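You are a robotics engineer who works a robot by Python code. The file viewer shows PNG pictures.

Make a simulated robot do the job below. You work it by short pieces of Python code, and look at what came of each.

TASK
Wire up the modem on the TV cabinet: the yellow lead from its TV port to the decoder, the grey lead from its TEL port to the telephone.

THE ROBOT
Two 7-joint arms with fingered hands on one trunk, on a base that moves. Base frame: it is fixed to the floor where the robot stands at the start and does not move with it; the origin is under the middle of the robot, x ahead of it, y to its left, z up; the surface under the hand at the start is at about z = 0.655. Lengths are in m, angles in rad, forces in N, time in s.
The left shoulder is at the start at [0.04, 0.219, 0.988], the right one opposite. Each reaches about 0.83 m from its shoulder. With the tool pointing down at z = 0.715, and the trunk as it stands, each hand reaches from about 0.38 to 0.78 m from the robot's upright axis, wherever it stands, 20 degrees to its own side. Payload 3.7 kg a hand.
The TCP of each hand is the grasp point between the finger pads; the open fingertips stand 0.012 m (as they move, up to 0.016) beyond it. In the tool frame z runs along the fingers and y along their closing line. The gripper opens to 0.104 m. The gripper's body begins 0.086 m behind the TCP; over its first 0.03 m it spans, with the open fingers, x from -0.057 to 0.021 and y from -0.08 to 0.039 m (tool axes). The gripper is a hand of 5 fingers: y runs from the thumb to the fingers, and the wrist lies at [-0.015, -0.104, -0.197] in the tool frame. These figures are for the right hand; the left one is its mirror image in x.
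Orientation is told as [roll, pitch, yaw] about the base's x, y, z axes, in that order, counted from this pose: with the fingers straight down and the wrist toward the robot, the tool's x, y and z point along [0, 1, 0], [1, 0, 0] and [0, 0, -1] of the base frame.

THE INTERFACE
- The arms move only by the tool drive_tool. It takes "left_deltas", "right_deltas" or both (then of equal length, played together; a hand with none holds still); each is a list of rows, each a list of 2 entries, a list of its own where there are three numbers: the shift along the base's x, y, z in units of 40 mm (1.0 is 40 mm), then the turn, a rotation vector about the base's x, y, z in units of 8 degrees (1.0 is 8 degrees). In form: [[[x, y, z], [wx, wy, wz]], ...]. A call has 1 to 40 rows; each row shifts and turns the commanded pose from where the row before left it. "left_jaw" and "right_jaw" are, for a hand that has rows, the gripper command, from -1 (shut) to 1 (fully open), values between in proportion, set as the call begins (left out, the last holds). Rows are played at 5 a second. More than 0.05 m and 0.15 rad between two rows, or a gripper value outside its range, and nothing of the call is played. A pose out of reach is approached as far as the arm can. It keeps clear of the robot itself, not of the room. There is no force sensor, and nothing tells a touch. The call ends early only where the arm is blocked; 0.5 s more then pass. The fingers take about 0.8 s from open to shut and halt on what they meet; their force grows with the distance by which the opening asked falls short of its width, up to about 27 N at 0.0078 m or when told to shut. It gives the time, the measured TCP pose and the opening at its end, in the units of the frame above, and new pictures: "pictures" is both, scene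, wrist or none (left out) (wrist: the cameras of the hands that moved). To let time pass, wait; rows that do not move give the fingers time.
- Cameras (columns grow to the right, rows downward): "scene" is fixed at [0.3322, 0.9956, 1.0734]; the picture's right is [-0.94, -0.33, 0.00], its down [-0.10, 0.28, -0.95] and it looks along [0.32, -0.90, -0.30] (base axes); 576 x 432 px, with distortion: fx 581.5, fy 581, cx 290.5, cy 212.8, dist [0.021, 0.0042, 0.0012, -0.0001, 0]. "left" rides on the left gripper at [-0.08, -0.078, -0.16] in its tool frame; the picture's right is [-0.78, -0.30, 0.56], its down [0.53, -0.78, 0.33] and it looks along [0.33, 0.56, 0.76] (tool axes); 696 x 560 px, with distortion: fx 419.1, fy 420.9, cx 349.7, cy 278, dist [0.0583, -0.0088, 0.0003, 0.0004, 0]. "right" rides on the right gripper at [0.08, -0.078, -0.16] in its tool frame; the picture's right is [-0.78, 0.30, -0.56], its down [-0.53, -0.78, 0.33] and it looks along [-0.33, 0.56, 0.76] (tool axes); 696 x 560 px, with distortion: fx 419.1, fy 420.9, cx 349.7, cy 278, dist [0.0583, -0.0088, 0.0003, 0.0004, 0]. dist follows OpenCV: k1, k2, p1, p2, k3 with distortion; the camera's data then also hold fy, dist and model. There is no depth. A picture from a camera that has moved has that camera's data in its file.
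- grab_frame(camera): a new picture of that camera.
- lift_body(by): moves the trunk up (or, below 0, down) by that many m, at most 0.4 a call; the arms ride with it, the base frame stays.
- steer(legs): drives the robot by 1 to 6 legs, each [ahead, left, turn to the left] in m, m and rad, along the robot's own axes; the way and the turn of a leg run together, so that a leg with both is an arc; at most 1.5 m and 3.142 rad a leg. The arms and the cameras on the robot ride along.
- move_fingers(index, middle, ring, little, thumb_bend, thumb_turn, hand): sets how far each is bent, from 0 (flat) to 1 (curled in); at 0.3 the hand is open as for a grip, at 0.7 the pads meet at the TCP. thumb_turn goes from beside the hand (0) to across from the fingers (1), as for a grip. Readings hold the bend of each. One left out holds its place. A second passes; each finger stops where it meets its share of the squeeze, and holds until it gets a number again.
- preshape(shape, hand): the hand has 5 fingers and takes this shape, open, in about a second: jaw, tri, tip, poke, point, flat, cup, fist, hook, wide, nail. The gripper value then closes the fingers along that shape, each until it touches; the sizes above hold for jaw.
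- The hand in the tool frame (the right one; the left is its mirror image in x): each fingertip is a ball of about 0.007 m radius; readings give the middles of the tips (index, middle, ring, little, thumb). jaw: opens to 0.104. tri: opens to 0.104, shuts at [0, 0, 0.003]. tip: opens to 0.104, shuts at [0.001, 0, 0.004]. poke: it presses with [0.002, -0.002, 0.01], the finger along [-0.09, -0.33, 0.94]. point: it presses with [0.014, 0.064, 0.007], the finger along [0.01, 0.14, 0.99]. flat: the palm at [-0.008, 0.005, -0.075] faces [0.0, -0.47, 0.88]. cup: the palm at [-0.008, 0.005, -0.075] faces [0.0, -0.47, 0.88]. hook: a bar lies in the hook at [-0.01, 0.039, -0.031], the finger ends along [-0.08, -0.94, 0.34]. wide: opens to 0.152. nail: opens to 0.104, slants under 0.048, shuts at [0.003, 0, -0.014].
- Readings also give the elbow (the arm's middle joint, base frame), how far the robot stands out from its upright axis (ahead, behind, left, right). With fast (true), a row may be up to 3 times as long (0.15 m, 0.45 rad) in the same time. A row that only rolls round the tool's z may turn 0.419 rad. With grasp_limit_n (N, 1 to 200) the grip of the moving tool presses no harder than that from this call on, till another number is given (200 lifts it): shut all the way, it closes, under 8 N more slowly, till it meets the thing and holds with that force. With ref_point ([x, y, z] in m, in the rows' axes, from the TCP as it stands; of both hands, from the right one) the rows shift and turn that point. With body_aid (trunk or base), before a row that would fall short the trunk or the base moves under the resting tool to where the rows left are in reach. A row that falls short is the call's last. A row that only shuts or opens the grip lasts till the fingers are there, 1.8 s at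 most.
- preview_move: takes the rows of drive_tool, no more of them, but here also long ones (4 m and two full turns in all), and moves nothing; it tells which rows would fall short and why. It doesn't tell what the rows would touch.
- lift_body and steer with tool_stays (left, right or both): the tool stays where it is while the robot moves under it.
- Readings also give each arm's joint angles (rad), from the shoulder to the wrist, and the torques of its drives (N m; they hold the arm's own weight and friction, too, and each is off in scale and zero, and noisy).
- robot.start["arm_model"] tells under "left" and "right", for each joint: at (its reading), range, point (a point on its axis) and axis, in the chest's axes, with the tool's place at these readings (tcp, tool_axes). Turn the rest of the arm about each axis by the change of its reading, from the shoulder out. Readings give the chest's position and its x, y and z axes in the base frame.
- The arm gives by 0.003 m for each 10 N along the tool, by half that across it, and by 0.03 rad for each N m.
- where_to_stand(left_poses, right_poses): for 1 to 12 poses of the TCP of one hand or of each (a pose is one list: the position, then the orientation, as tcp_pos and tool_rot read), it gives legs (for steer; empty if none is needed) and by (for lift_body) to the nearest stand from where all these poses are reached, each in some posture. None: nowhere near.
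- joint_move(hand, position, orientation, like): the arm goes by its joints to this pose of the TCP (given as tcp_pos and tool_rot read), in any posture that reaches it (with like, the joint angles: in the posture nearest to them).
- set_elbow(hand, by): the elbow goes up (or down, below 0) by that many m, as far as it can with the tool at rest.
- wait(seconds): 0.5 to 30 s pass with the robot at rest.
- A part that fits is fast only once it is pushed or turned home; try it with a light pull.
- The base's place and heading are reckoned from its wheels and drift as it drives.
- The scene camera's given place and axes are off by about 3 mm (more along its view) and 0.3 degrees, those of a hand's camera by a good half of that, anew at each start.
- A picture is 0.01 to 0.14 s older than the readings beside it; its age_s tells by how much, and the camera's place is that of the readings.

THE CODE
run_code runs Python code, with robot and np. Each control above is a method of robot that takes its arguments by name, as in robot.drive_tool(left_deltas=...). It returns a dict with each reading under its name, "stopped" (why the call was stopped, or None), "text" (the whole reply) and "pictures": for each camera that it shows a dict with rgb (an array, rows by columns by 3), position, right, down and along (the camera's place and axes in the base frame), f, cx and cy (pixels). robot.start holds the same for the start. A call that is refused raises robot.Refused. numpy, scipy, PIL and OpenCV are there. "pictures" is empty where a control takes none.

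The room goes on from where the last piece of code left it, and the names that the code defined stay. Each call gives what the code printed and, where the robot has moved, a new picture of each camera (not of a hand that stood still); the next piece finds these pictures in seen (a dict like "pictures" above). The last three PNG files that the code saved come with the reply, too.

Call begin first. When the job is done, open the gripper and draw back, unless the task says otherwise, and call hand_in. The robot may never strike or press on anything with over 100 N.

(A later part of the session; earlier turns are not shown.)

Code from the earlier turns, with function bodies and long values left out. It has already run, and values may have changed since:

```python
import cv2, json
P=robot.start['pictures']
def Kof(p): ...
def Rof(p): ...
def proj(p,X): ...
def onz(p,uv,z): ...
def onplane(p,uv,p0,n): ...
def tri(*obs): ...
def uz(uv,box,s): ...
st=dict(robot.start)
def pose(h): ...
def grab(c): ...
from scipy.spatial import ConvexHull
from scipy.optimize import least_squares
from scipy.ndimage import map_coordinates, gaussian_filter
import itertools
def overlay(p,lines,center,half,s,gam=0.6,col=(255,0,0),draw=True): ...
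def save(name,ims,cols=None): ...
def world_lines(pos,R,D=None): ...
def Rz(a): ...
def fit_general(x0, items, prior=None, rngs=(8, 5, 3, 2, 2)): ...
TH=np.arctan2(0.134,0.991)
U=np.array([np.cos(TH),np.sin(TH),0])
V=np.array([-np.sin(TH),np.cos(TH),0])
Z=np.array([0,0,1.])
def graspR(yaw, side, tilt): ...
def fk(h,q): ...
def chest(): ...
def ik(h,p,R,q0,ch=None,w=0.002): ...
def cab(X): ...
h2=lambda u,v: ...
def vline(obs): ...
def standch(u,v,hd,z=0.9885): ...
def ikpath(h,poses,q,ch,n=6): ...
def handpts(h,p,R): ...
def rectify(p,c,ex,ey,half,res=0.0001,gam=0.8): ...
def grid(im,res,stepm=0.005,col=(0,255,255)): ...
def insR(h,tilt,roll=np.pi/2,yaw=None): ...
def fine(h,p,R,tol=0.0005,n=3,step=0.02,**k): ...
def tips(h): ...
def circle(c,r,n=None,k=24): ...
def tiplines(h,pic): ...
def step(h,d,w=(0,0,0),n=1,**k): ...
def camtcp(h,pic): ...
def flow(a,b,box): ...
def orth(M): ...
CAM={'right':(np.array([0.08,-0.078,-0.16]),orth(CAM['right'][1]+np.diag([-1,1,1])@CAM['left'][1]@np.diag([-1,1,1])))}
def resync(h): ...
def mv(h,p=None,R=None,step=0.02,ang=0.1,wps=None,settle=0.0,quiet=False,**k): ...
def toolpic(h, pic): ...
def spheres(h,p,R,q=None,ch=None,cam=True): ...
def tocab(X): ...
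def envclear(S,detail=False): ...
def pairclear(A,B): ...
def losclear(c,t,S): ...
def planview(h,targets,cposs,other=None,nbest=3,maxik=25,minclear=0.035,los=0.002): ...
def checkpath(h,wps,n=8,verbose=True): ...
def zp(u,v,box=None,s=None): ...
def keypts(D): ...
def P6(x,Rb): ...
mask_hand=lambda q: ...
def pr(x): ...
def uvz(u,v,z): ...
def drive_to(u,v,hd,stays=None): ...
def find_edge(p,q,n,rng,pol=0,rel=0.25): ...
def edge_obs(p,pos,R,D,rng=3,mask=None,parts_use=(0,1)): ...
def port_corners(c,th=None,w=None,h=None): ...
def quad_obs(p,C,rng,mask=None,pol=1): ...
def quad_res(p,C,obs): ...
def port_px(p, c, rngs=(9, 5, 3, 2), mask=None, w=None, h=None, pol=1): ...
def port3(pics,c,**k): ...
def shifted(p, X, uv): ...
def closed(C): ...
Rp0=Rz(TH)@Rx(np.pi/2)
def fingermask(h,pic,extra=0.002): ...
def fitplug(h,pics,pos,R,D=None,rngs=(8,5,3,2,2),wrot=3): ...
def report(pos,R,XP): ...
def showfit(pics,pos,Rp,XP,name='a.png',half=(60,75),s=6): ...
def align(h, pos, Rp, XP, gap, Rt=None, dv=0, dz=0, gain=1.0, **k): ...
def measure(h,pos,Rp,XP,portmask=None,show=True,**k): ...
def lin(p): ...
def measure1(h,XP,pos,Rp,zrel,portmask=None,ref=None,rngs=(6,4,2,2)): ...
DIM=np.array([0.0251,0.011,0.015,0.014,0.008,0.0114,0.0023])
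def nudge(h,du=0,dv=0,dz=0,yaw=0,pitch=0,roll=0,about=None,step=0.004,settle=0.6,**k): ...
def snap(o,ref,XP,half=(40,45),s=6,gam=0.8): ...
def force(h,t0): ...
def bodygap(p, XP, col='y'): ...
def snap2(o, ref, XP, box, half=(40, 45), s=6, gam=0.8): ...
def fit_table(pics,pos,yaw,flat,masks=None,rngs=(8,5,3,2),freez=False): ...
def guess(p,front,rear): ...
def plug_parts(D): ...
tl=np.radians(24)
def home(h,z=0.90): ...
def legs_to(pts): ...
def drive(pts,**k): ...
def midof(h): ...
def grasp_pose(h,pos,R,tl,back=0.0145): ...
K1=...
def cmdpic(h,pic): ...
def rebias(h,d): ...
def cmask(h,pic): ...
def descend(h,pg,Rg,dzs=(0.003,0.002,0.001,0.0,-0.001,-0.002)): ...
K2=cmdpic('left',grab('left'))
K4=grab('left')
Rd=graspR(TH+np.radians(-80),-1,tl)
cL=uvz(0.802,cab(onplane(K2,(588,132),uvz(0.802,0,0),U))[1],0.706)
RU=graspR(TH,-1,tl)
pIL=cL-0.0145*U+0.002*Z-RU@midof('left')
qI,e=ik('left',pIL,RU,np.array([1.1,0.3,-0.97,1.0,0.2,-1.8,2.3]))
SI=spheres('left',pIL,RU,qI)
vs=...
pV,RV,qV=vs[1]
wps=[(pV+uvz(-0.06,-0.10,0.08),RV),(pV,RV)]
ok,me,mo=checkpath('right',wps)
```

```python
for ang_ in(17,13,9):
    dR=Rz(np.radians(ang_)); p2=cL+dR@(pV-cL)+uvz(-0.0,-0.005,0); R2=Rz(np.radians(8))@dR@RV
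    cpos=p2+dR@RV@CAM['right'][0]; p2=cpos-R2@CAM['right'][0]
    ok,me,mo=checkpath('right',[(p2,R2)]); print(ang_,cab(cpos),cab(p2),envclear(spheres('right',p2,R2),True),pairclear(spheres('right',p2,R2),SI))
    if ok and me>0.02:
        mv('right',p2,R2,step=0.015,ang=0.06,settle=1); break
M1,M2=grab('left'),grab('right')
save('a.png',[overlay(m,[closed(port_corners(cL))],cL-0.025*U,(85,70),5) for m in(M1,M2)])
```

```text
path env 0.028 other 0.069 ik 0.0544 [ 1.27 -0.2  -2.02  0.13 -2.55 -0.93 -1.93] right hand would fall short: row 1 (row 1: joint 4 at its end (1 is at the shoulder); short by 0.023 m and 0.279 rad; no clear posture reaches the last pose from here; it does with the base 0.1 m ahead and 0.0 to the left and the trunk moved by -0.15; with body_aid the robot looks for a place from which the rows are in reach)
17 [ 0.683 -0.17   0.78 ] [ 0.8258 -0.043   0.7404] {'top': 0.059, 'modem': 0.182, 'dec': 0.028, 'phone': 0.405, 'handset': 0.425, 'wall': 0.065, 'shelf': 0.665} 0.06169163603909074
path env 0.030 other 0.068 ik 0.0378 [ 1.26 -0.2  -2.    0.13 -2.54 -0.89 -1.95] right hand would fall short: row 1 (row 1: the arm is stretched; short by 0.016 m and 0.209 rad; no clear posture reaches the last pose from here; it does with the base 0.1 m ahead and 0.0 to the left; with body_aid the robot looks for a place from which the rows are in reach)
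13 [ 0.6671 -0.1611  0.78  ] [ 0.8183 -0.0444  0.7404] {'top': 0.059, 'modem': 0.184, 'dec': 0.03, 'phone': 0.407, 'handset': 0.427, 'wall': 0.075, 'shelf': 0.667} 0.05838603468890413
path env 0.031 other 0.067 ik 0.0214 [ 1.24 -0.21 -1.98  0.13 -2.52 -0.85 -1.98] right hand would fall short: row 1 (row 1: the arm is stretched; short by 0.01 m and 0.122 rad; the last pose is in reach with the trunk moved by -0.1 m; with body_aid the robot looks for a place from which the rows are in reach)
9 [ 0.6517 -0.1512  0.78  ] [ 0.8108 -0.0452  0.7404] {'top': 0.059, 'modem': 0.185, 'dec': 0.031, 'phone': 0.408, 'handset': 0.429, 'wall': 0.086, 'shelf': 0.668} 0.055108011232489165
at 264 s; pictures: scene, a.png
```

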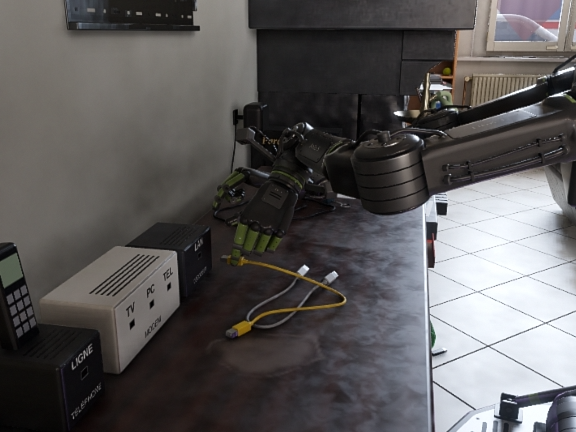

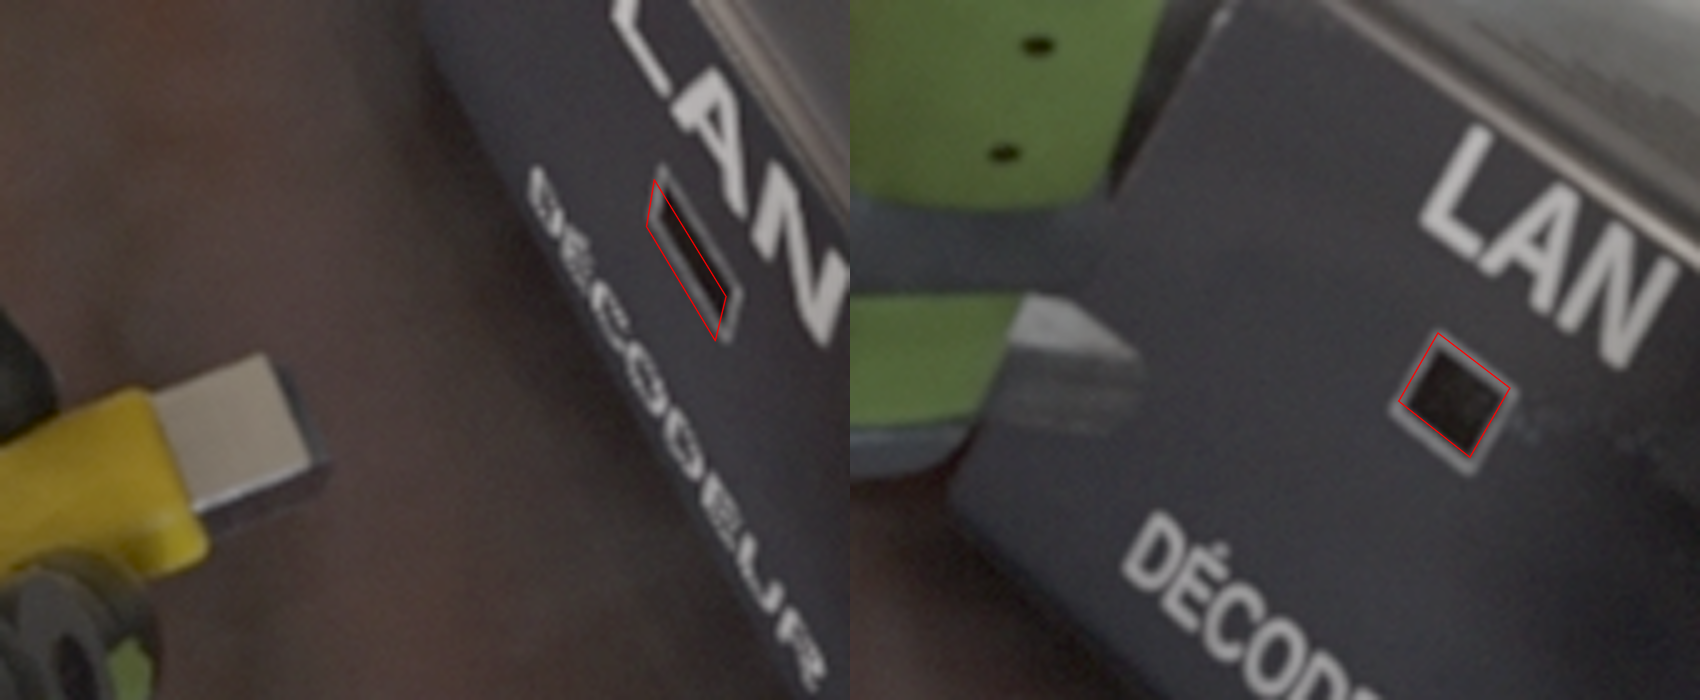

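```python
vs=planview('right',[cL-0.006*U],[uvz(u,v,z) for u,v,z in[(0.70,-0.17,0.82),(0.69,-0.15,0.80),(0.68,-0.19,0.82),(0.72,-0.2,0.83),(0.69,-0.14,0.82)]],other=np.vstack([spheres('left',pIL-0.02*U,RU,qI)]),nbest=10,maxik=80,minclear=0.025)
```

```text
view [ 0.68 -0.19  0.82] (0, -0.45) tcp [ 0.64 -0.01  0.76] cost 2.43 [ 0.81  0.08 -0.88  0.98 -1.04  0.89 -2.4 ] clear 0.028 0.033
view [ 0.68 -0.19  0.82] (0.25, -0.3) tcp [ 0.66 -0.01  0.75] cost 2.67 [ 0.96  0.24 -1.24  1.24 -1.17  0.53 -1.62] clear 0.029 0.029
view [ 0.72 -0.2   0.83] (0.25, -0.3) tcp [ 0.67 -0.02  0.76] cost 2.69 [ 1.    0.17 -1.12  1.03 -1.1   0.84 -1.77] clear 0.039 0.028
view [ 0.68 -0.19  0.82] (0.55, 0) tcp [ 0.66 -0.02  0.73] cost 3.07 [ 1.3   0.27 -1.64  1.36 -1.41  0.54 -0.62] clear 0.031 0.042
view [ 0.7  -0.17  0.82] (0.55, 0) tcp [ 0.67 -0.    0.73] cost 3.07 [ 1.27  0.18 -1.57  1.22 -1.37  0.65 -0.71] clear 0.029 0.032
view [ 0.72 -0.2   0.83] (0.55, 0) tcp [ 0.67 -0.03  0.74] cost 3.08 [ 1.26  0.23 -1.49  1.16 -1.21  0.81 -0.94] clear 0.041 0.036
view [ 0.68 -0.19  0.82] (0.5, -0.3) tcp [ 0.64 -0.01  0.76] cost 3.09 [ 1.16  0.3  -1.46  1.35 -1.11  0.58 -1.11] clear 0.052 0.034
102 candidates
at 264 s; pictures: none, as the robot has not moved
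```

```python
def rays(p,uv):
    n=cv2.undistortPoints(uv.reshape(-1,1,2).astype(np.float64),Kof(p),np.array(p['dist'],float))[:,0]; return np.c_[n,np.ones(len(n))]@Rof(p).T
def make_template(p,c,dark):
    if dark:
        uv1,s1=port_px(p,c,rngs=(4,2,1.5),w=0.0155,h=0.0115,pol=-1); c1=onplane(p,uv1,c,U)
        uv2,s2=port_px(p,c1,rngs=(2,1.5),w=0.012,h=0.008,pol=1); print('rim',s1*1000,'hole',s2*1000,uv1-uv2); uv=(uv1+uv2)/2
    else:
        uv,s=port_px(p,c,rngs=(6,3,2)); print('hole',s*1000)
    return p,onplane(p,uv,c,U)
def reg_plane(p,X,T,XT,normal,region,occl=None,ss=3,init=(0,0),dbg=None):
    # region(offsets in u,v,z from the port) -> bool; the plane runs through X+normal[1] with normal normal[0]
    n,po=normal; box=region.box; cs=proj(p,[X+uvz(*c) for c in itertools.product(*zip(*box))])
    H_,W_=p['rgb'].shape[:2]; x0,y0=np.clip(np.floor(cs.min(0))-3,0,[W_-8,H_-8]).astype(int); x1,y1=np.clip(np.ceil(cs.max(0))+3,8,[W_,H_]).astype(int)
    xs,ys=np.meshgrid(x0-.5+(np.arange((x1-x0)*ss)+.5)/ss,y0-.5+(np.arange((y1-y0)*ss)+.5)/ss)
    d=rays(p,np.c_[xs.ravel(),ys.ravel()]); o=np.array(p['position']); W=o+d*(((X+po-o)@n)/(d@n))[:,None]-X
    uvT=proj(T,W+XT).reshape(*xs.shape,2).astype(np.float32); g=lambda q:cv2.cvtColor(q['rgb'],cv2.COLOR_RGB2GRAY).astype(np.float32)
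    tm=cv2.resize(cv2.remap(g(T),uvT[...,0],uvT[...,1],cv2.INTER_LINEAR),(x1-x0,y1-y0),interpolation=cv2.INTER_AREA)
    c=np.c_[W@U,W@V,W[:,2]]; m=np.all((c>=np.array(box[0])-1e-6)&(c<=np.array(box[1])+1e-6),1).reshape(xs.shape)[ss//2::ss,ss//2::ss]
    px,py=np.meshgrid(np.arange(x0,x1),np.arange(y0,y1))
    if occl is not None: m=m&~np.array([occl(q) for q in np.c_[px.ravel(),py.ravel()].astype(float)]).reshape(m.shape)
    tm=gaussian_filter(tm,0.7); im=gaussian_filter(g(p),0.6); t=tm[m]-tm[m].mean(); t/=np.linalg.norm(t)
    def cost(s):
        a=map_coordinates(im,[py[m]+s[1],px[m]+s[0]],order=1,mode='nearest'); a=a-a.mean(); return 1-a@t/np.linalg.norm(a)
    best=min(((cost(np.array(init)+[i,j]),i,j) for i in range(-9,10) for j in range(-9,10)))
    from scipy.optimize import minimize
    s0=np.array(init)+best[1:]; r=minimize(cost,s0,method='Nelder-Mead',options=dict(initial_simplex=[s0,s0+[.5,0],s0+[0,.5]],xatol=0.01))
    return r.x,1-r.fun
class Reg:
    def __init__(s,lo,hi): s.box=(lo,hi)
FACE=Reg((0,-0.022,-0.008),(0,0.022,0.028)); LETT=Reg((0,-0.022,0.009),(0,0.022,0.028))
def reg_port(p,X,TP,region=FACE,occl=None):
    s,q=reg_plane(p,X,TP[0],TP[1],(U,np.zeros(3)),region,occl); return proj(p,X)[0]+s,q
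def port3b(pics,X,TP,region=FACE,occl=None):
    for it in range(2):
        o=[reg_port(p,X,TP,region,None if occl is None else occl[i]) for i,p in enumerate(pics)]; X,e=tri(*[(p,a[0]) for p,a in zip(pics,o)])
    print('port',cab(X),'gap',(e*1000).round(1),'match',[round(a[1],3) for a in o]); return X,[shifted(p,X,a[0]) for p,a in zip(pics,o)]
TL=make_template(K2,onplane(K2,(588,132),cL,U),True)
XL,(m1,m2)=port3b([M1,M2],cL,TL)
def fitplug2(pics,masks,pos,R,rngs=(6,4,2,2),wrot=(30,15,3)):
    x=fit_general(np.r_[pos,0,0,0],lambda x:[(p,*P6(x,R),DIM,m) for p,m in zip(pics,masks)],prior=lambda x:cab(x[3:])*wrot,rngs=rngs); return P6(x,R)
p_,R_=pose('left'); pos0=p_+R_@midof('left')+0.0145*U-0.002*Z
print(proj(m1,pos0),proj(m2,pos0+0.014*U))
mk2=lambda q:(q[0]-proj(m2,pos0+0.014*U)[0][0])+0.5*(q[1]-proj(m2,pos0+0.014*U)[0][1])<-14
pos,Rp=fitplug2([m1,m2],[fingermask('left',m1),mk2],pos0,Rp0); report(pos,Rp,XL)
save('a.png',[overlay(m,world_lines(pos,Rp)+[closed(port_corners(XL))],XL-0.025*U,(85,70),5) for m in(m1,m2)])
```

```text
rim [14.5718 11.0255] hole [12.4466  8.2795] [-0.0413  0.1076]
port [0.8038 0.0692 0.7049] gap [0. 0.] match [np.float64(0.949), np.float64(0.951)]
[[394.2611 348.6703]] [[ 54.9956 267.5367]]
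n [54, 12] med 0.20802873847873293
tip-port mm (u,v,z) [-40.6   -1.03  -1.22] roll,pitch,yaw deg [-1.2 -4.  -0.4]
at 264 s; pictures: a.png
```

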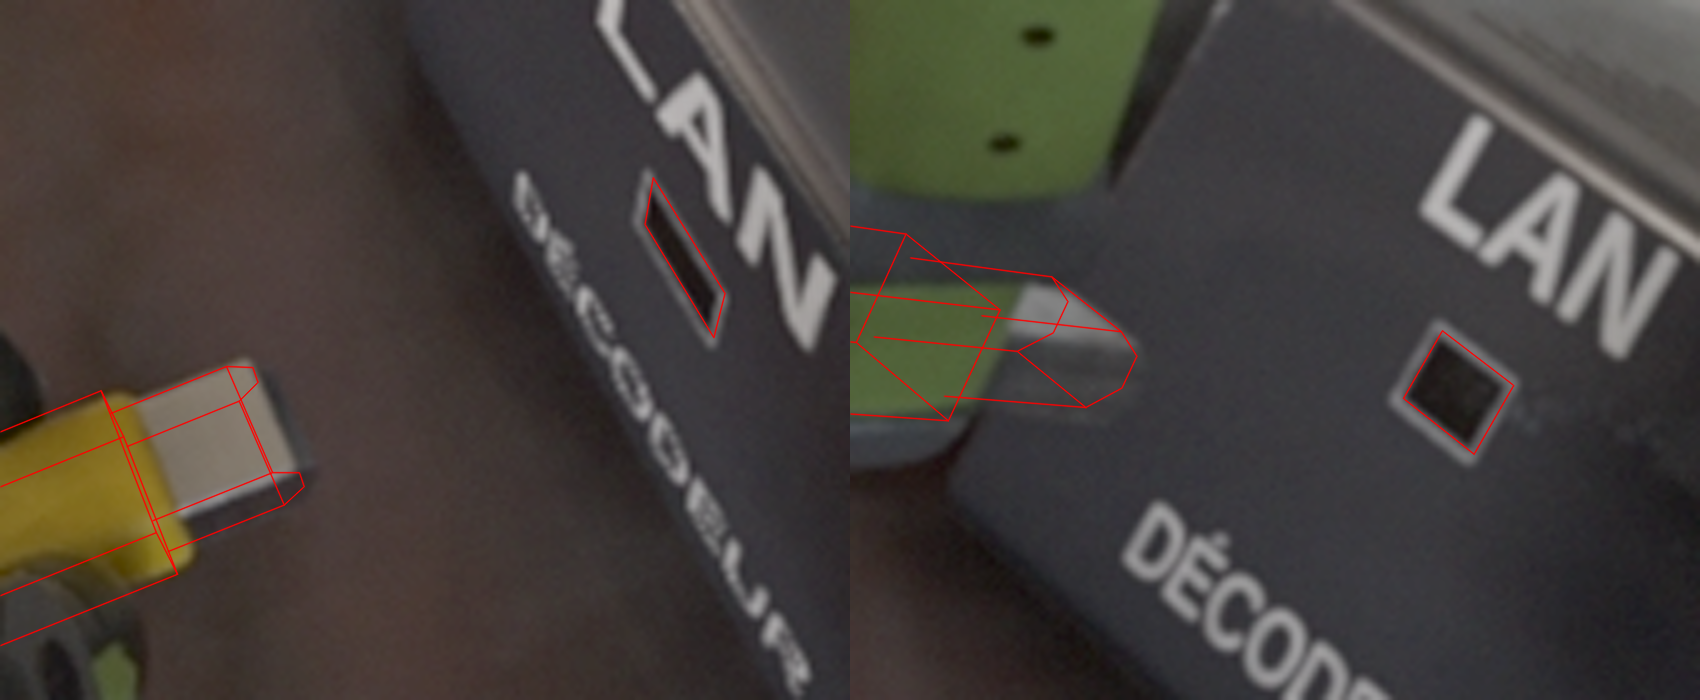

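```python
def nose_edges(D):
    L_,W,H,l,w,h,c=D; prof=[(0,w/2),(l-c,w/2),(l,w/2-c),(l,-w/2+c),(l-c,-w/2),(0,-w/2)]; E=[]
    ns=[np.array(n,float)/np.linalg.norm(n) for n in[(0,1,0),(1,1,0),(1,0,0),(1,-1,0),(0,-1,0)]]
    for i in range(5):
        for s in(1,-1): E.append((np.array([*prof[i],s*h/2]),np.array([*prof[i+1],s*h/2]),ns[i],np.array([0,0,s*1.])))
    for i in range(1,5): E.append((np.array([*prof[i],h/2]),np.array([*prof[i],-h/2]),ns[i-1],ns[i]))
    return E
def plug_obs(p,pos,R,rng,mask):
    out=[]; o=R.T@(np.array(p['position'])-pos); hb=ConvexHull(proj(p,plug_parts(DIM)[0]@R.T+pos)); H_,W_=p['rgb'].shape[:2]
    for a,b,n1,n2 in nose_edges(DIM):
        d=o-(a+b)/2; d/=np.linalg.norm(d); v1,v2=n1@d,n2@d
        if max(v1,v2)<0.1: continue
        A_,B_=proj(p,np.array([a,b])@R.T+pos); ln=np.linalg.norm(B_-A_)
        if ln<6: continue
        n=np.array([(B_-A_)[1],-(B_-A_)[0]])/ln
        for f in np.linspace(1.5/ln,1-1.5/ln,max(2,int(ln/1.5))):
            q=A_+(B_-A_)*f
            if (hb.equations[:,:2]@q+hb.equations[:,2]).max()<2 or not(5<q[0]<W_-5 and 5<q[1]<H_-5) or (mask and mask(q)): continue
            e=find_edge(p,q,n,rng)
            if e is not None: out.append((a,b,e))
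    B=plug_parts(DIM)[0]
    for k,i,j,e in edge_obs(p,pos,R,DIM,rng,mask,parts_use=(0,)): out.append((B[i],B[j],e))
    return out
def obs_res(p,pos,R,ob):
    if not ob: return np.zeros(0)
    A_=proj(p,np.array([o[0] for o in ob])@R.T+pos);B_=proj(p,np.array([o[1] for o in ob])@R.T+pos);Q=np.array([o[2] for o in ob]); d=B_-A_; d/=np.linalg.norm(d,axis=1)[:,None]
    return d[:,1]*(Q-A_)[:,0]-d[:,0]*(Q-A_)[:,1]
def fitplug3(pics,masks,pos,R,rngs=(2,1.5,1.5),wrot=(30,20,3),wpos=0):
    x=np.r_[pos,0,0,0]; p0=x[:3].copy()
    for rng in rngs:
        ob=[plug_obs(p,*P6(x,R),rng,m) for p,m in zip(pics,masks)]
        s=least_squares(lambda x:np.concatenate([obs_res(p,*P6(x,R),o) for p,o in zip(pics,ob)]+[cab(x[3:])*wrot,cab(x[:3]-p0)*wpos]),x,loss='soft_l1',f_scale=0.4,x_scale=0.001); x=s.x
    print('n',[len(o) for o in ob],'med',np.median(abs(s.fun)).round(2)); return P6(x,R)
def boxof(p,center,half):
    u,v=proj(p,center)[0]; H_,W_=p['rgb'].shape[:2]
    return int(np.clip(u-half[0],0,W_-2*half[0])),int(np.clip(v-half[1],0,H_-2*half[1]))
b1,b2=boxof(m1,XL-0.025*U,(85,70)),boxof(m2,XL-0.025*U,(85,70))
far,e1=tri((m1,zp(245,360,b1,5)),(m2,zp(1055-850,283,b2,5))); near,e2=tri((m1,zp(297,470,b1,5)),(m2,zp(1132-850,343,b2,5)))
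print(cab(far-XL),cab(near-XL),e1,e2)
pos0=(far+near)/2-Rp0@[DIM[3]-DIM[6],DIM[4]/2,0]
cut=zp(1022-850,283,b2,5); mk2=lambda q:(q[0]-cut[0])+0.45*(q[1]-cut[1])<2
pos,Rp=fitplug3([m1,m2],[fingermask('left',m1),mk2],pos0,Rp0); report(pos,Rp,XL)
save('a.png',[overlay(m,world_lines(pos,Rp),pos+0.005*U,(45,40),9) for m in(m1,m2)])
```

```text
[-0.0415  0.0055  0.0015] [-0.0412 -0.0066  0.0016] [0.0004 0.0004] [0.0004 0.0004]
n [81, 43] med 0.31
tip-port mm (u,v,z) [-38.69  -0.7   -2.76] roll,pitch,yaw deg [2.9 0.5 0.7]
at 264 s; pictures: a.png
```

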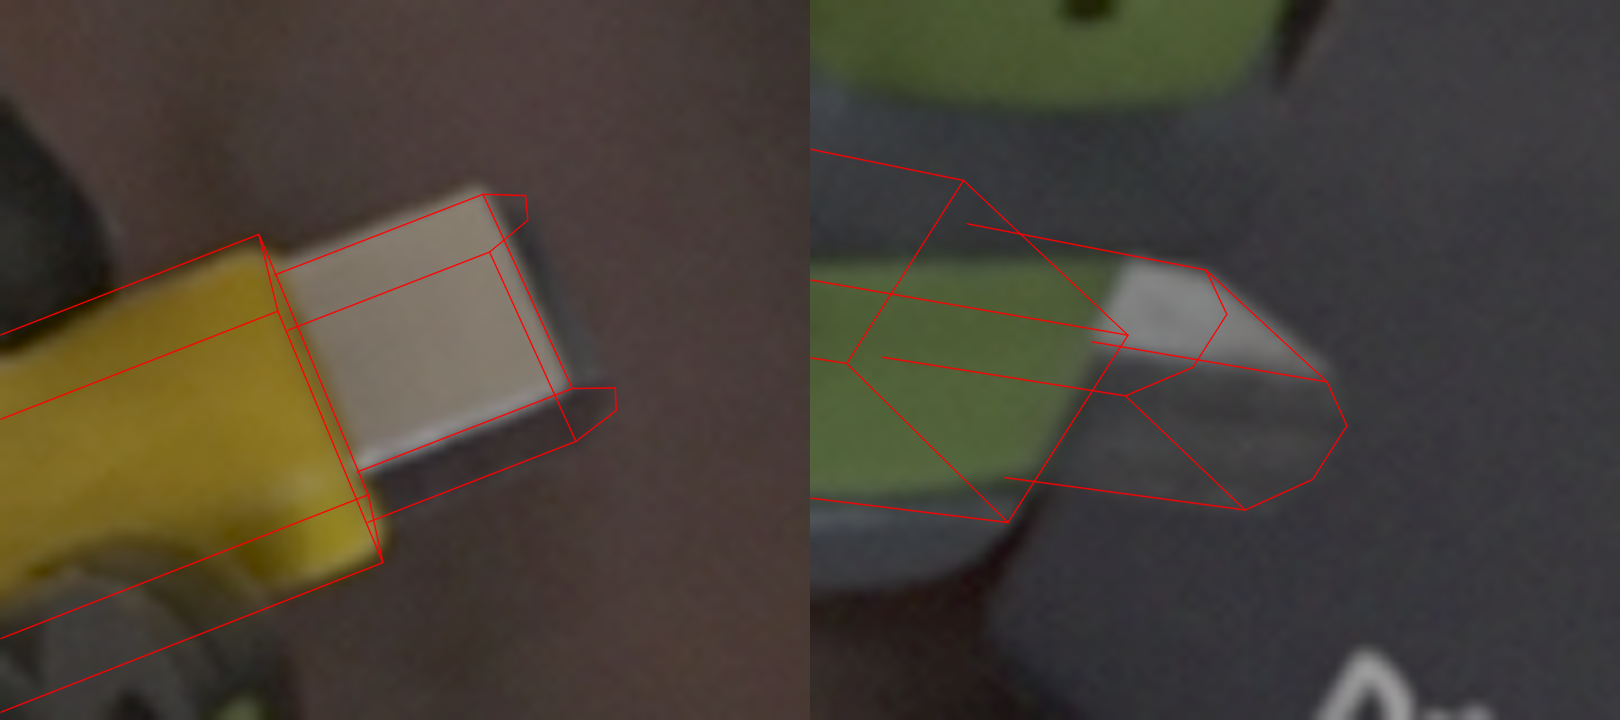

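```python
nudge('left',24.5,0.7,2.8,roll=-1,about=pos)
pos=pos+uvz(24.5,0.7,2.8)*1e-3; Rp=Rp0.copy()
def plugmask(p,pos,R,m=2.5):
    hs=[ConvexHull(proj(p,a@R.T+pos)) for a in plug_parts(DIM)[:2]]
    return lambda q:any((h.equations[:,:2]@q+h.equations[:,2]).max()<m for h in hs)
def handmask(h,p,m=0.0):
    S=spheres(h,*pose(h),cam=False)[20:]; a,R=pose(h); F=np.array(st[h+'_fingertips']); o=[]
    pts=[(R@(F[4]+t*np.array([0,-0.026,-0.042]))+a,0.0085+0.002*t) for t in np.linspace(0,1,10)]+[(R@(F[0]+t*np.array([0,0.02,-0.025]))+a,0.008) for t in np.linspace(0,1,6)]
    for c,r in pts:
        uv=proj(p,c)[0]; dd=(c-p['position'])@p['along']; o.append((*uv,(r+m)*p['f']/dd*np.linalg.norm(c-p['position'])/dd))
    o=np.array(o); return lambda q:(np.linalg.norm(o[:,:2]-q,axis=1)<o[:,2]).any()
M3,M4=grab('left'),grab('right')
occ=[(lambda q,a=plugmask(p,pos,Rp,5),b=handmask('left',p,0.002):a(q) or b(q)) for p in(M3,M4)]
o=[reg_port(p,XL,TL,FACE,oc) for p,oc in zip((M3,M4),occ)]; print(o,tri((M3,o[0][0]),(M4,o[1][0])))
m3,m4=shifted(M3,XL,o[0][0]),shifted(M4,XL,o[1][0])
save('a.png',[overlay(m,world_lines(pos,Rp)+[closed(port_corners(XL))],XL-0.012*U,(55,50),7) for m in(m3,m4)])
```

```text
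left at [0.7593 0.0709 0.7128] lag mm(u,v,z) [-0.8  1.1 -1.2] rot [0.1 0.2 0. ] q [ 1.28  0.45 -1.4   1.27  0.64 -1.85  2.61] w 0.0099
[(array([450.1263, 332.3789]), np.float64(0.8310023546218872)), (array([121.2253, 277.9686]), np.float64(0.862496018409729))] (array([0.786 , 0.176 , 0.7053]), array([0.0009, 0.0009]))
at 266 s; pictures: scene, left, a.png
```

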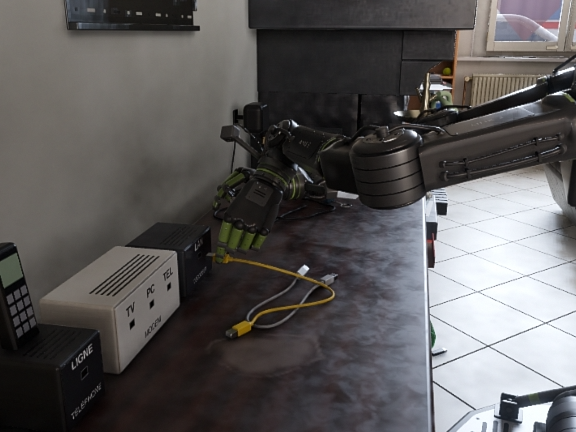

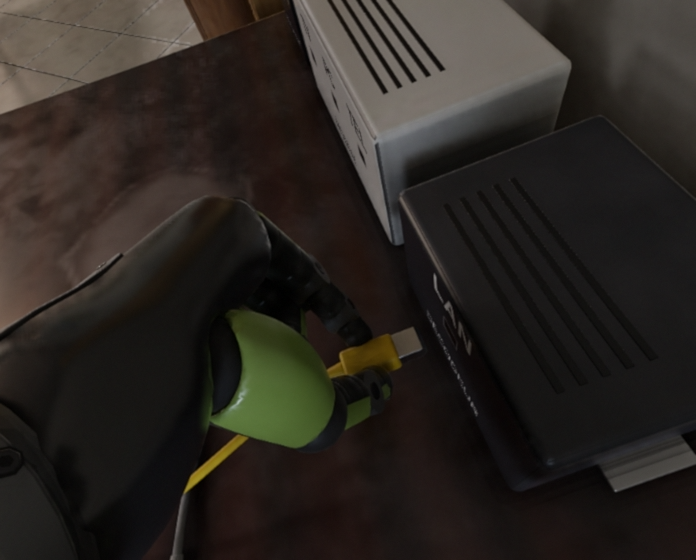

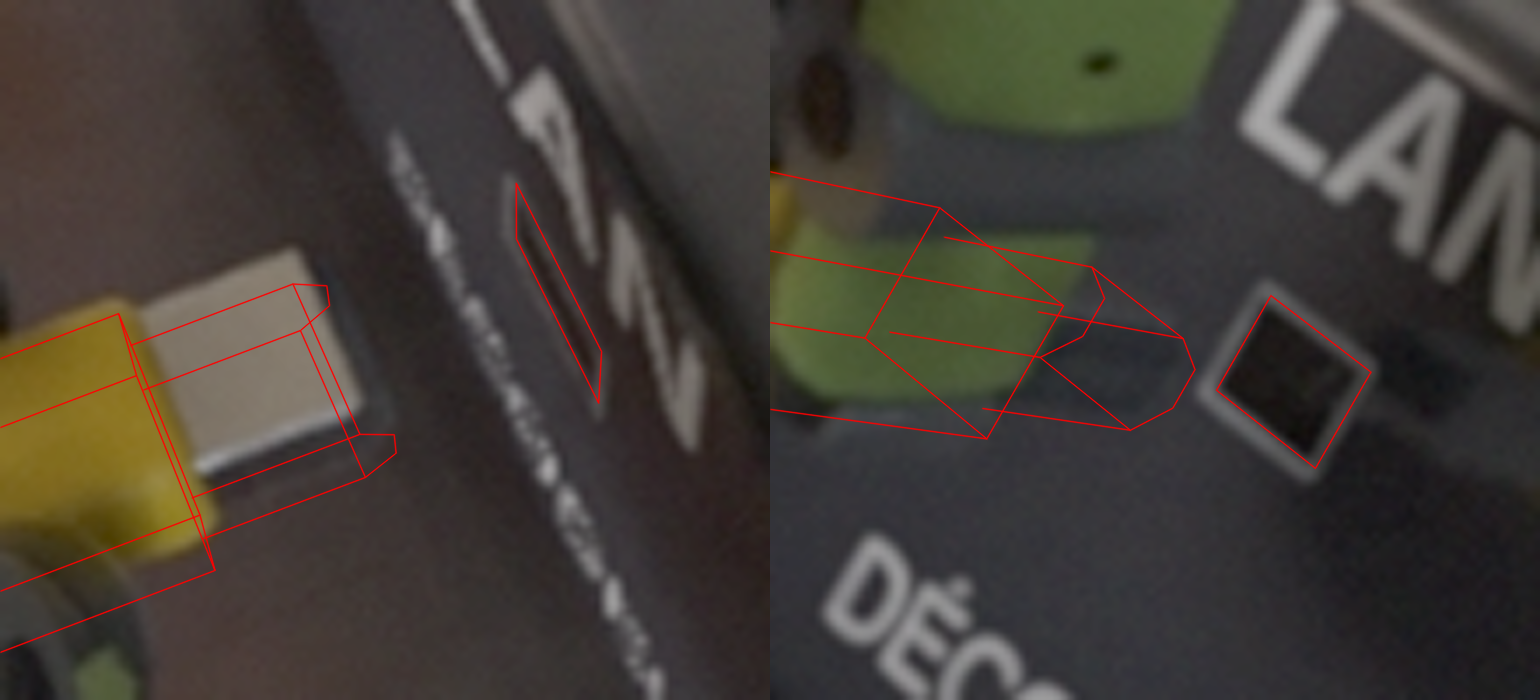

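```python
def relpose(p,pos,R): C=Rof(p); return C.T@(pos-p['position']),C.T@R
def frompic(p,rel): C=Rof(p); return p['position']+C@rel[0],C@rel[1]
posA=pos-uvz(24.5,0.7,2.8)*1e-3
posA,RpA=fitplug3([m1,m2],[fingermask('left',m3) if False else (lambda q:q[0]<392 and q[1]>362 or q[0]<375),mk2],posA,Rp0,wrot=(100,30,3)); report(posA,RpA,XL)
rel=relpose(m1,posA,RpA)
pos3,Rp3=frompic(m3,rel); report(pos3,Rp3,XL)
b4=boxof(m4,XL-0.012*U,(55,50))
s2=zp(1003-850,144,b2,5); s4=zp(1098-770,63,b4,7)
def dark_center(p,uv,r=4):
    x,y=np.round(uv).astype(int); g=lin(p)[y-r:y+r+1,x-r:x+r+1].sum(2); w=np.clip(np.median(g)*0.85-g,0,None); ys,xs=np.mgrid[y-r:y+r+1,x-r:x+r+1]; return np.array([(w*xs).sum(),(w*ys).sum()])/w.sum()
s2,s4=dark_center(m2,s2),dark_center(m4,s4); print(s2,s4)
S=onplane(m2,s2,posA-0.040*V,V); print('screw',cab(S-posA)*1000)
Srel=relpose(m1,S,np.eye(3))
def solve_own(own,oth,rel,Srel,suv):
    # slides the own camera along its ray to the port till the thumb's mark fits the other picture
    d=(XLc-own['position']); d/=np.linalg.norm(d); S=frompic(own,Srel)[0]
    t=least_squares(lambda t:proj(oth,S+t[0]*d)[0]-suv,[0.],x_scale=0.001); q=dict(own); q['position']=own['position']+t.x[0]*d
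    print('slide',round(t.x[0]*1000,2),'res px',t.fun.round(2)); return q
XLc=XL
m3=solve_own(m3,m4,rel,Srel,s4); pos3,Rp3=frompic(m3,rel); report(pos3,Rp3,XL)
save('a.png',[overlay(m,world_lines(pos3,Rp3)+[closed(port_corners(XL))],XL-0.012*U,(55,50),7,0.5) for m in(m3,m4)])
```

```text
n [76, 43] med 0.25
tip-port mm (u,v,z) [-38.55  -0.77  -2.75] roll,pitch,yaw deg [ 2.  -0.4  0. ]
tip-port mm (u,v,z) [-13.35   1.43   1.98] roll,pitch,yaw deg [ 1.  -0.4  0. ]
[ 30.4164 228.3881] [ 93.7035 232.5804]
screw [-30.709  -40.      31.1637]
slide 2.47 res px [2.47 1.86]
tip-port mm (u,v,z) [-12.92   2.31  -0.29] roll,pitch,yaw deg [ 1.  -0.4  0. ]
at 266 s; pictures: a.png
```

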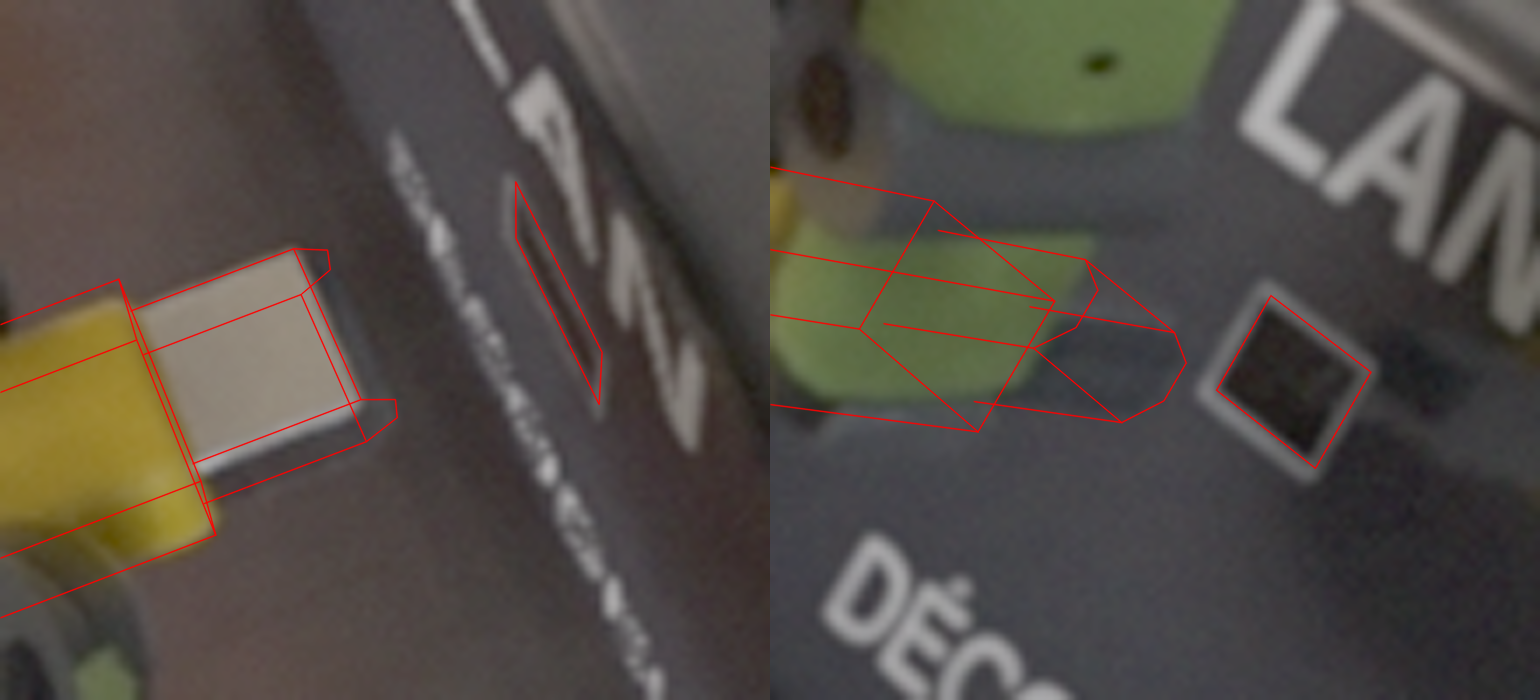

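```python
def top_reg(p,ref,X,ztop,box=((0.012,-0.055,0),(0.06,0.055,0))):
    lo,hi=box; rg=Reg((lo[0],lo[1],ztop),(hi[0],hi[1],ztop)); q=dict(p)
    for it in range(2):
        s,m=reg_plane(q,X,ref,X,(Z,Z*ztop),rg); c=X+uvz((lo[0]+hi[0])/2,(lo[1]+hi[1])/2,ztop); q=shifted(q,c,proj(q,c)[0]+s)
    print('top match',round(m,3)); return q
for zt in(0.031,0.034,0.037):
    q=top_reg(m3,m1,XL,zt); print(zt,cab(q['position']-m3['position'])*1000)
nudge('left',9,-2.4,0.4)
M5,M6=grab('left'),grab('right')
m6,im6,d=snap2('right',m4,XL,(112,218,170,275)); print(d)
save('a.png',[overlay(M5,[],XL-0.012*U,(55,50),7,0.5),overlay(m6,[closed(port_corners(XL))],XL-0.012*U,(55,50),7,0.5)]); b6=overlay.box
```

```text
top match 0.334
0.031 [ 0.5862 -0.5153  0.0249]
top match 0.3
0.034 [ 0.1447 -0.5341 -0.1887]
top match 0.271
0.037 [-0.4027 -0.0685 -0.2269]
left at [0.7691 0.0677 0.7129] lag mm(u,v,z) [-0.   0.3 -1.5] rot [0.1 0.2 0. ] q [ 1.29  0.42 -1.4   1.21  0.63 -1.83  2.58] w 0.0099
[-0.0648  0.1204]
at 268 s; pictures: scene, left, a.png
```

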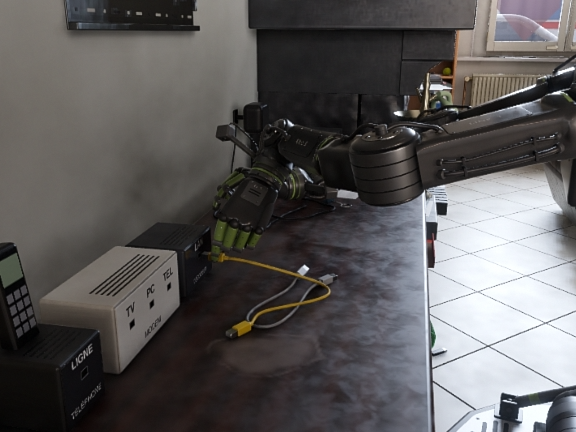

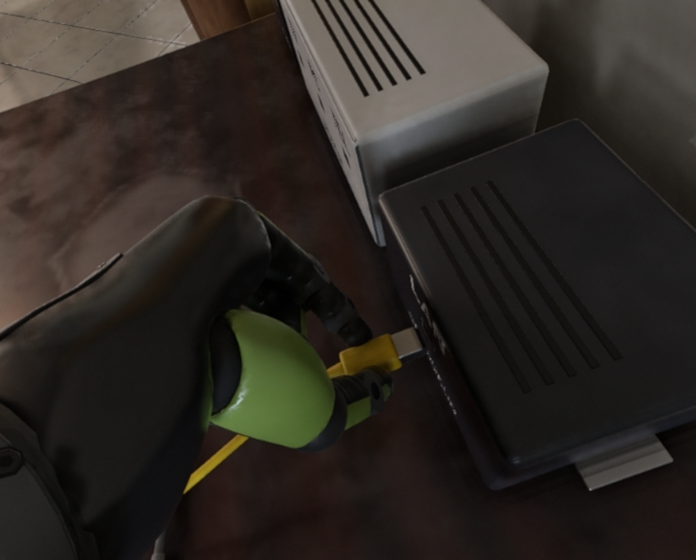

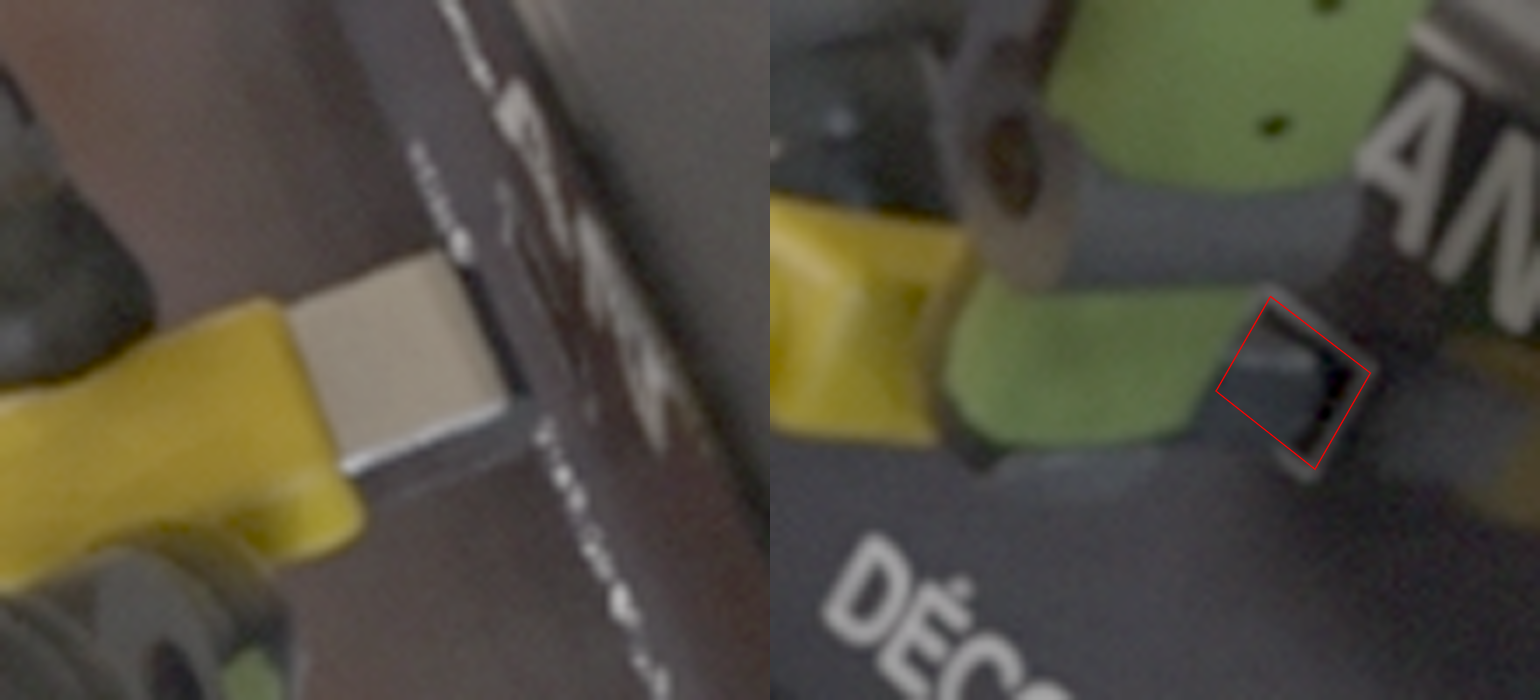

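```python
def hp_pic(p,sig=4):
    q={k:v for k,v in p.items() if not k.startswith('_')}; g=cv2.cvtColor(p['rgb'],cv2.COLOR_RGB2GRAY).astype(np.float32); l=np.log(g+8)
    h=np.clip(128+250*(l-gaussian_filter(l,sig)),0,255).astype(np.uint8); q['rgb']=np.dstack([h]*3); return q
def top_reg(p,ref,X,ztop,box=((0.012,-0.055,0),(0.06,0.055,0))):
    lo,hi=box; rg=Reg((lo[0],lo[1],ztop),(hi[0],hi[1],ztop)); q=hp_pic(p); rf=hp_pic(ref)
    for it in range(2):
        s,m=reg_plane(q,X,rf,X,(Z,Z*ztop),rg); c=X+uvz((lo[0]+hi[0])/2,(lo[1]+hi[1])/2,ztop); q=shifted(q,c,proj(q,c)[0]+s)
    print('top match',round(m,3)); o=dict(p); o['position']=q['position']; return o
for zt in(0.031,0.034,0.037):
    q=top_reg(m3,m1,XL,zt); print(zt,cab(q['position']-m3['position'])*1000)
ZTD=0.034
s6=dark_center(m6,zp(1272-770,126,b6,7))
S=onplane(m2,s2,posA-0.034*V,V); Srel=relpose(m1,S,np.eye(3))
for nm,own,oth,suv in[('m3',m3,m4,s4),('m5',M5,m6,s6)]:
    q=top_reg(own,m1,XL,ZTD); XLc=XL+uvz(0.036,0,ZTD); q=solve_own(q,oth,rel,Srel,suv); pq,Rq=frompic(q,rel); report(pq,Rq,XL)
save('a.png',[overlay(m,world_lines(pq,Rq)+[closed(port_corners(XL))],XL-0.008*U,(40,40),9,0.5) for m in(q,m6)])
```

```text
top match 0.377
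0.031 [0.3665 0.5963 0.4426]
top match 0.36
0.034 [-0.0732  0.4777  0.1917]
top match 0.345
0.037 [-0.5058  0.3677 -0.0654]
top match 0.36
slide -0.62 res px [0.06 0.03]
tip-port mm (u,v,z) [-13.23   2.55   0.42] roll,pitch,yaw deg [ 1.  -0.4  0. ]
top match 0.361
slide 1.15 res px [-0.28 -0.17]
tip-port mm (u,v,z) [-3.7  -0.8   0.51] roll,pitch,yaw deg [ 1.  -0.4  0. ]
at 268 s; pictures: a.png
```

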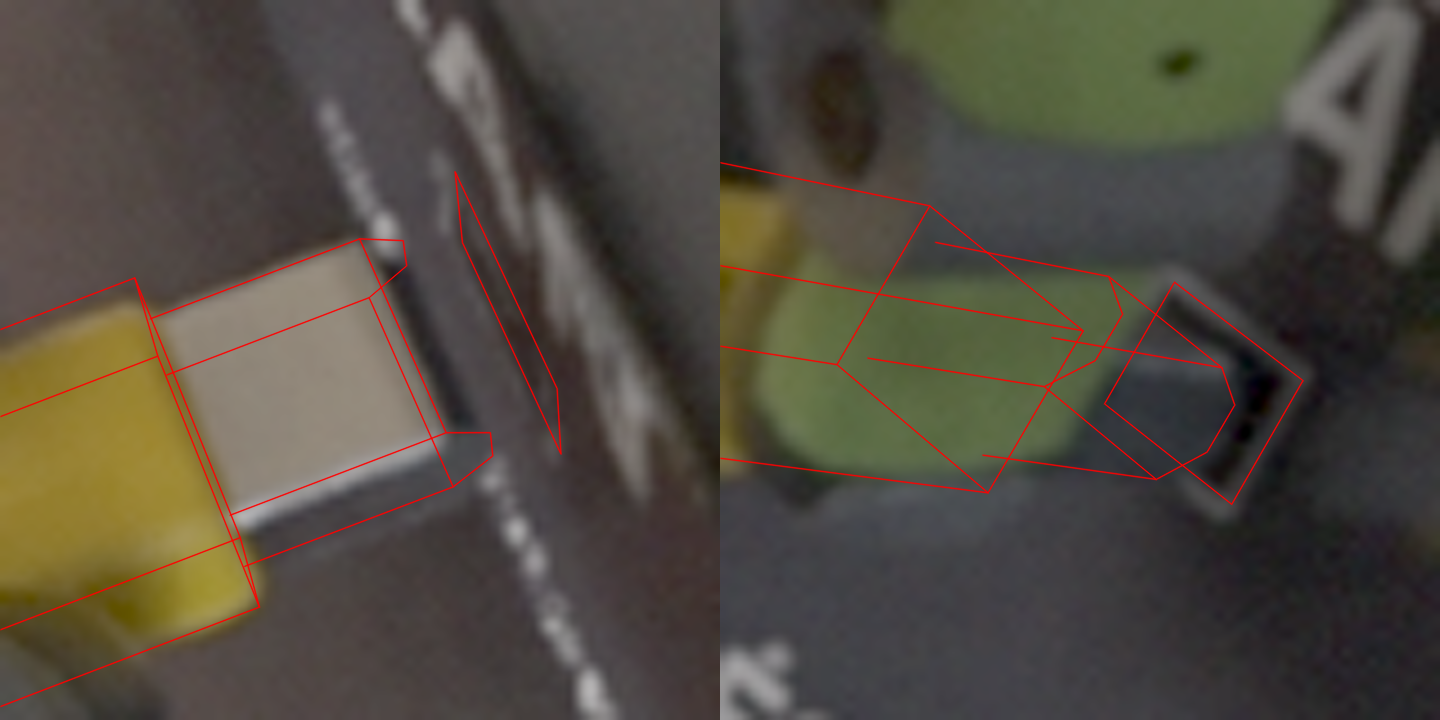

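```python
def meas_L(guess_suv):
    own=grab('left'); oth,_,d=snap2('right',m4,XL,(55,298,128,372))
    suv=dark_center(oth,guess_suv); suv=dark_center(oth,suv)
    q=top_reg(own,m1,XL,ZTD); q=solve_own(q,oth,rel,Srel,suv); pq,Rq=frompic(q,rel); report(pq,Rq,XL)
    return q,oth,pq,Rq,suv
t0=np.array(st['left_joint torques'])
nudge('left',2,0.8,-0.3); q,oth,pq,Rq,s7=meas_L(s6+[4,1]); print(force('left',t0))
save('a.png',[overlay(m,world_lines(pq,Rq)+[closed(port_corners(XL))],XL-0.008*U,(40,40),9,0.5) for m in(q,oth)])
```

```text
left at [0.7714 0.0681 0.7123] lag mm(u,v,z) [ 0.2 -0.1 -1.8] rot [0.1 0.2 0. ] q [ 1.29  0.42 -1.4   1.2   0.63 -1.83  2.58] w 0.0099
top match 0.361
slide 0.21 res px [-0.18 -0.11]
tip-port mm (u,v,z) [-1.68  0.12  0.33] roll,pitch,yaw deg [ 0.9 -0.4 -0. ]
[-0.  -0.2  0.6]
at 269 s; pictures: scene, a.png
```

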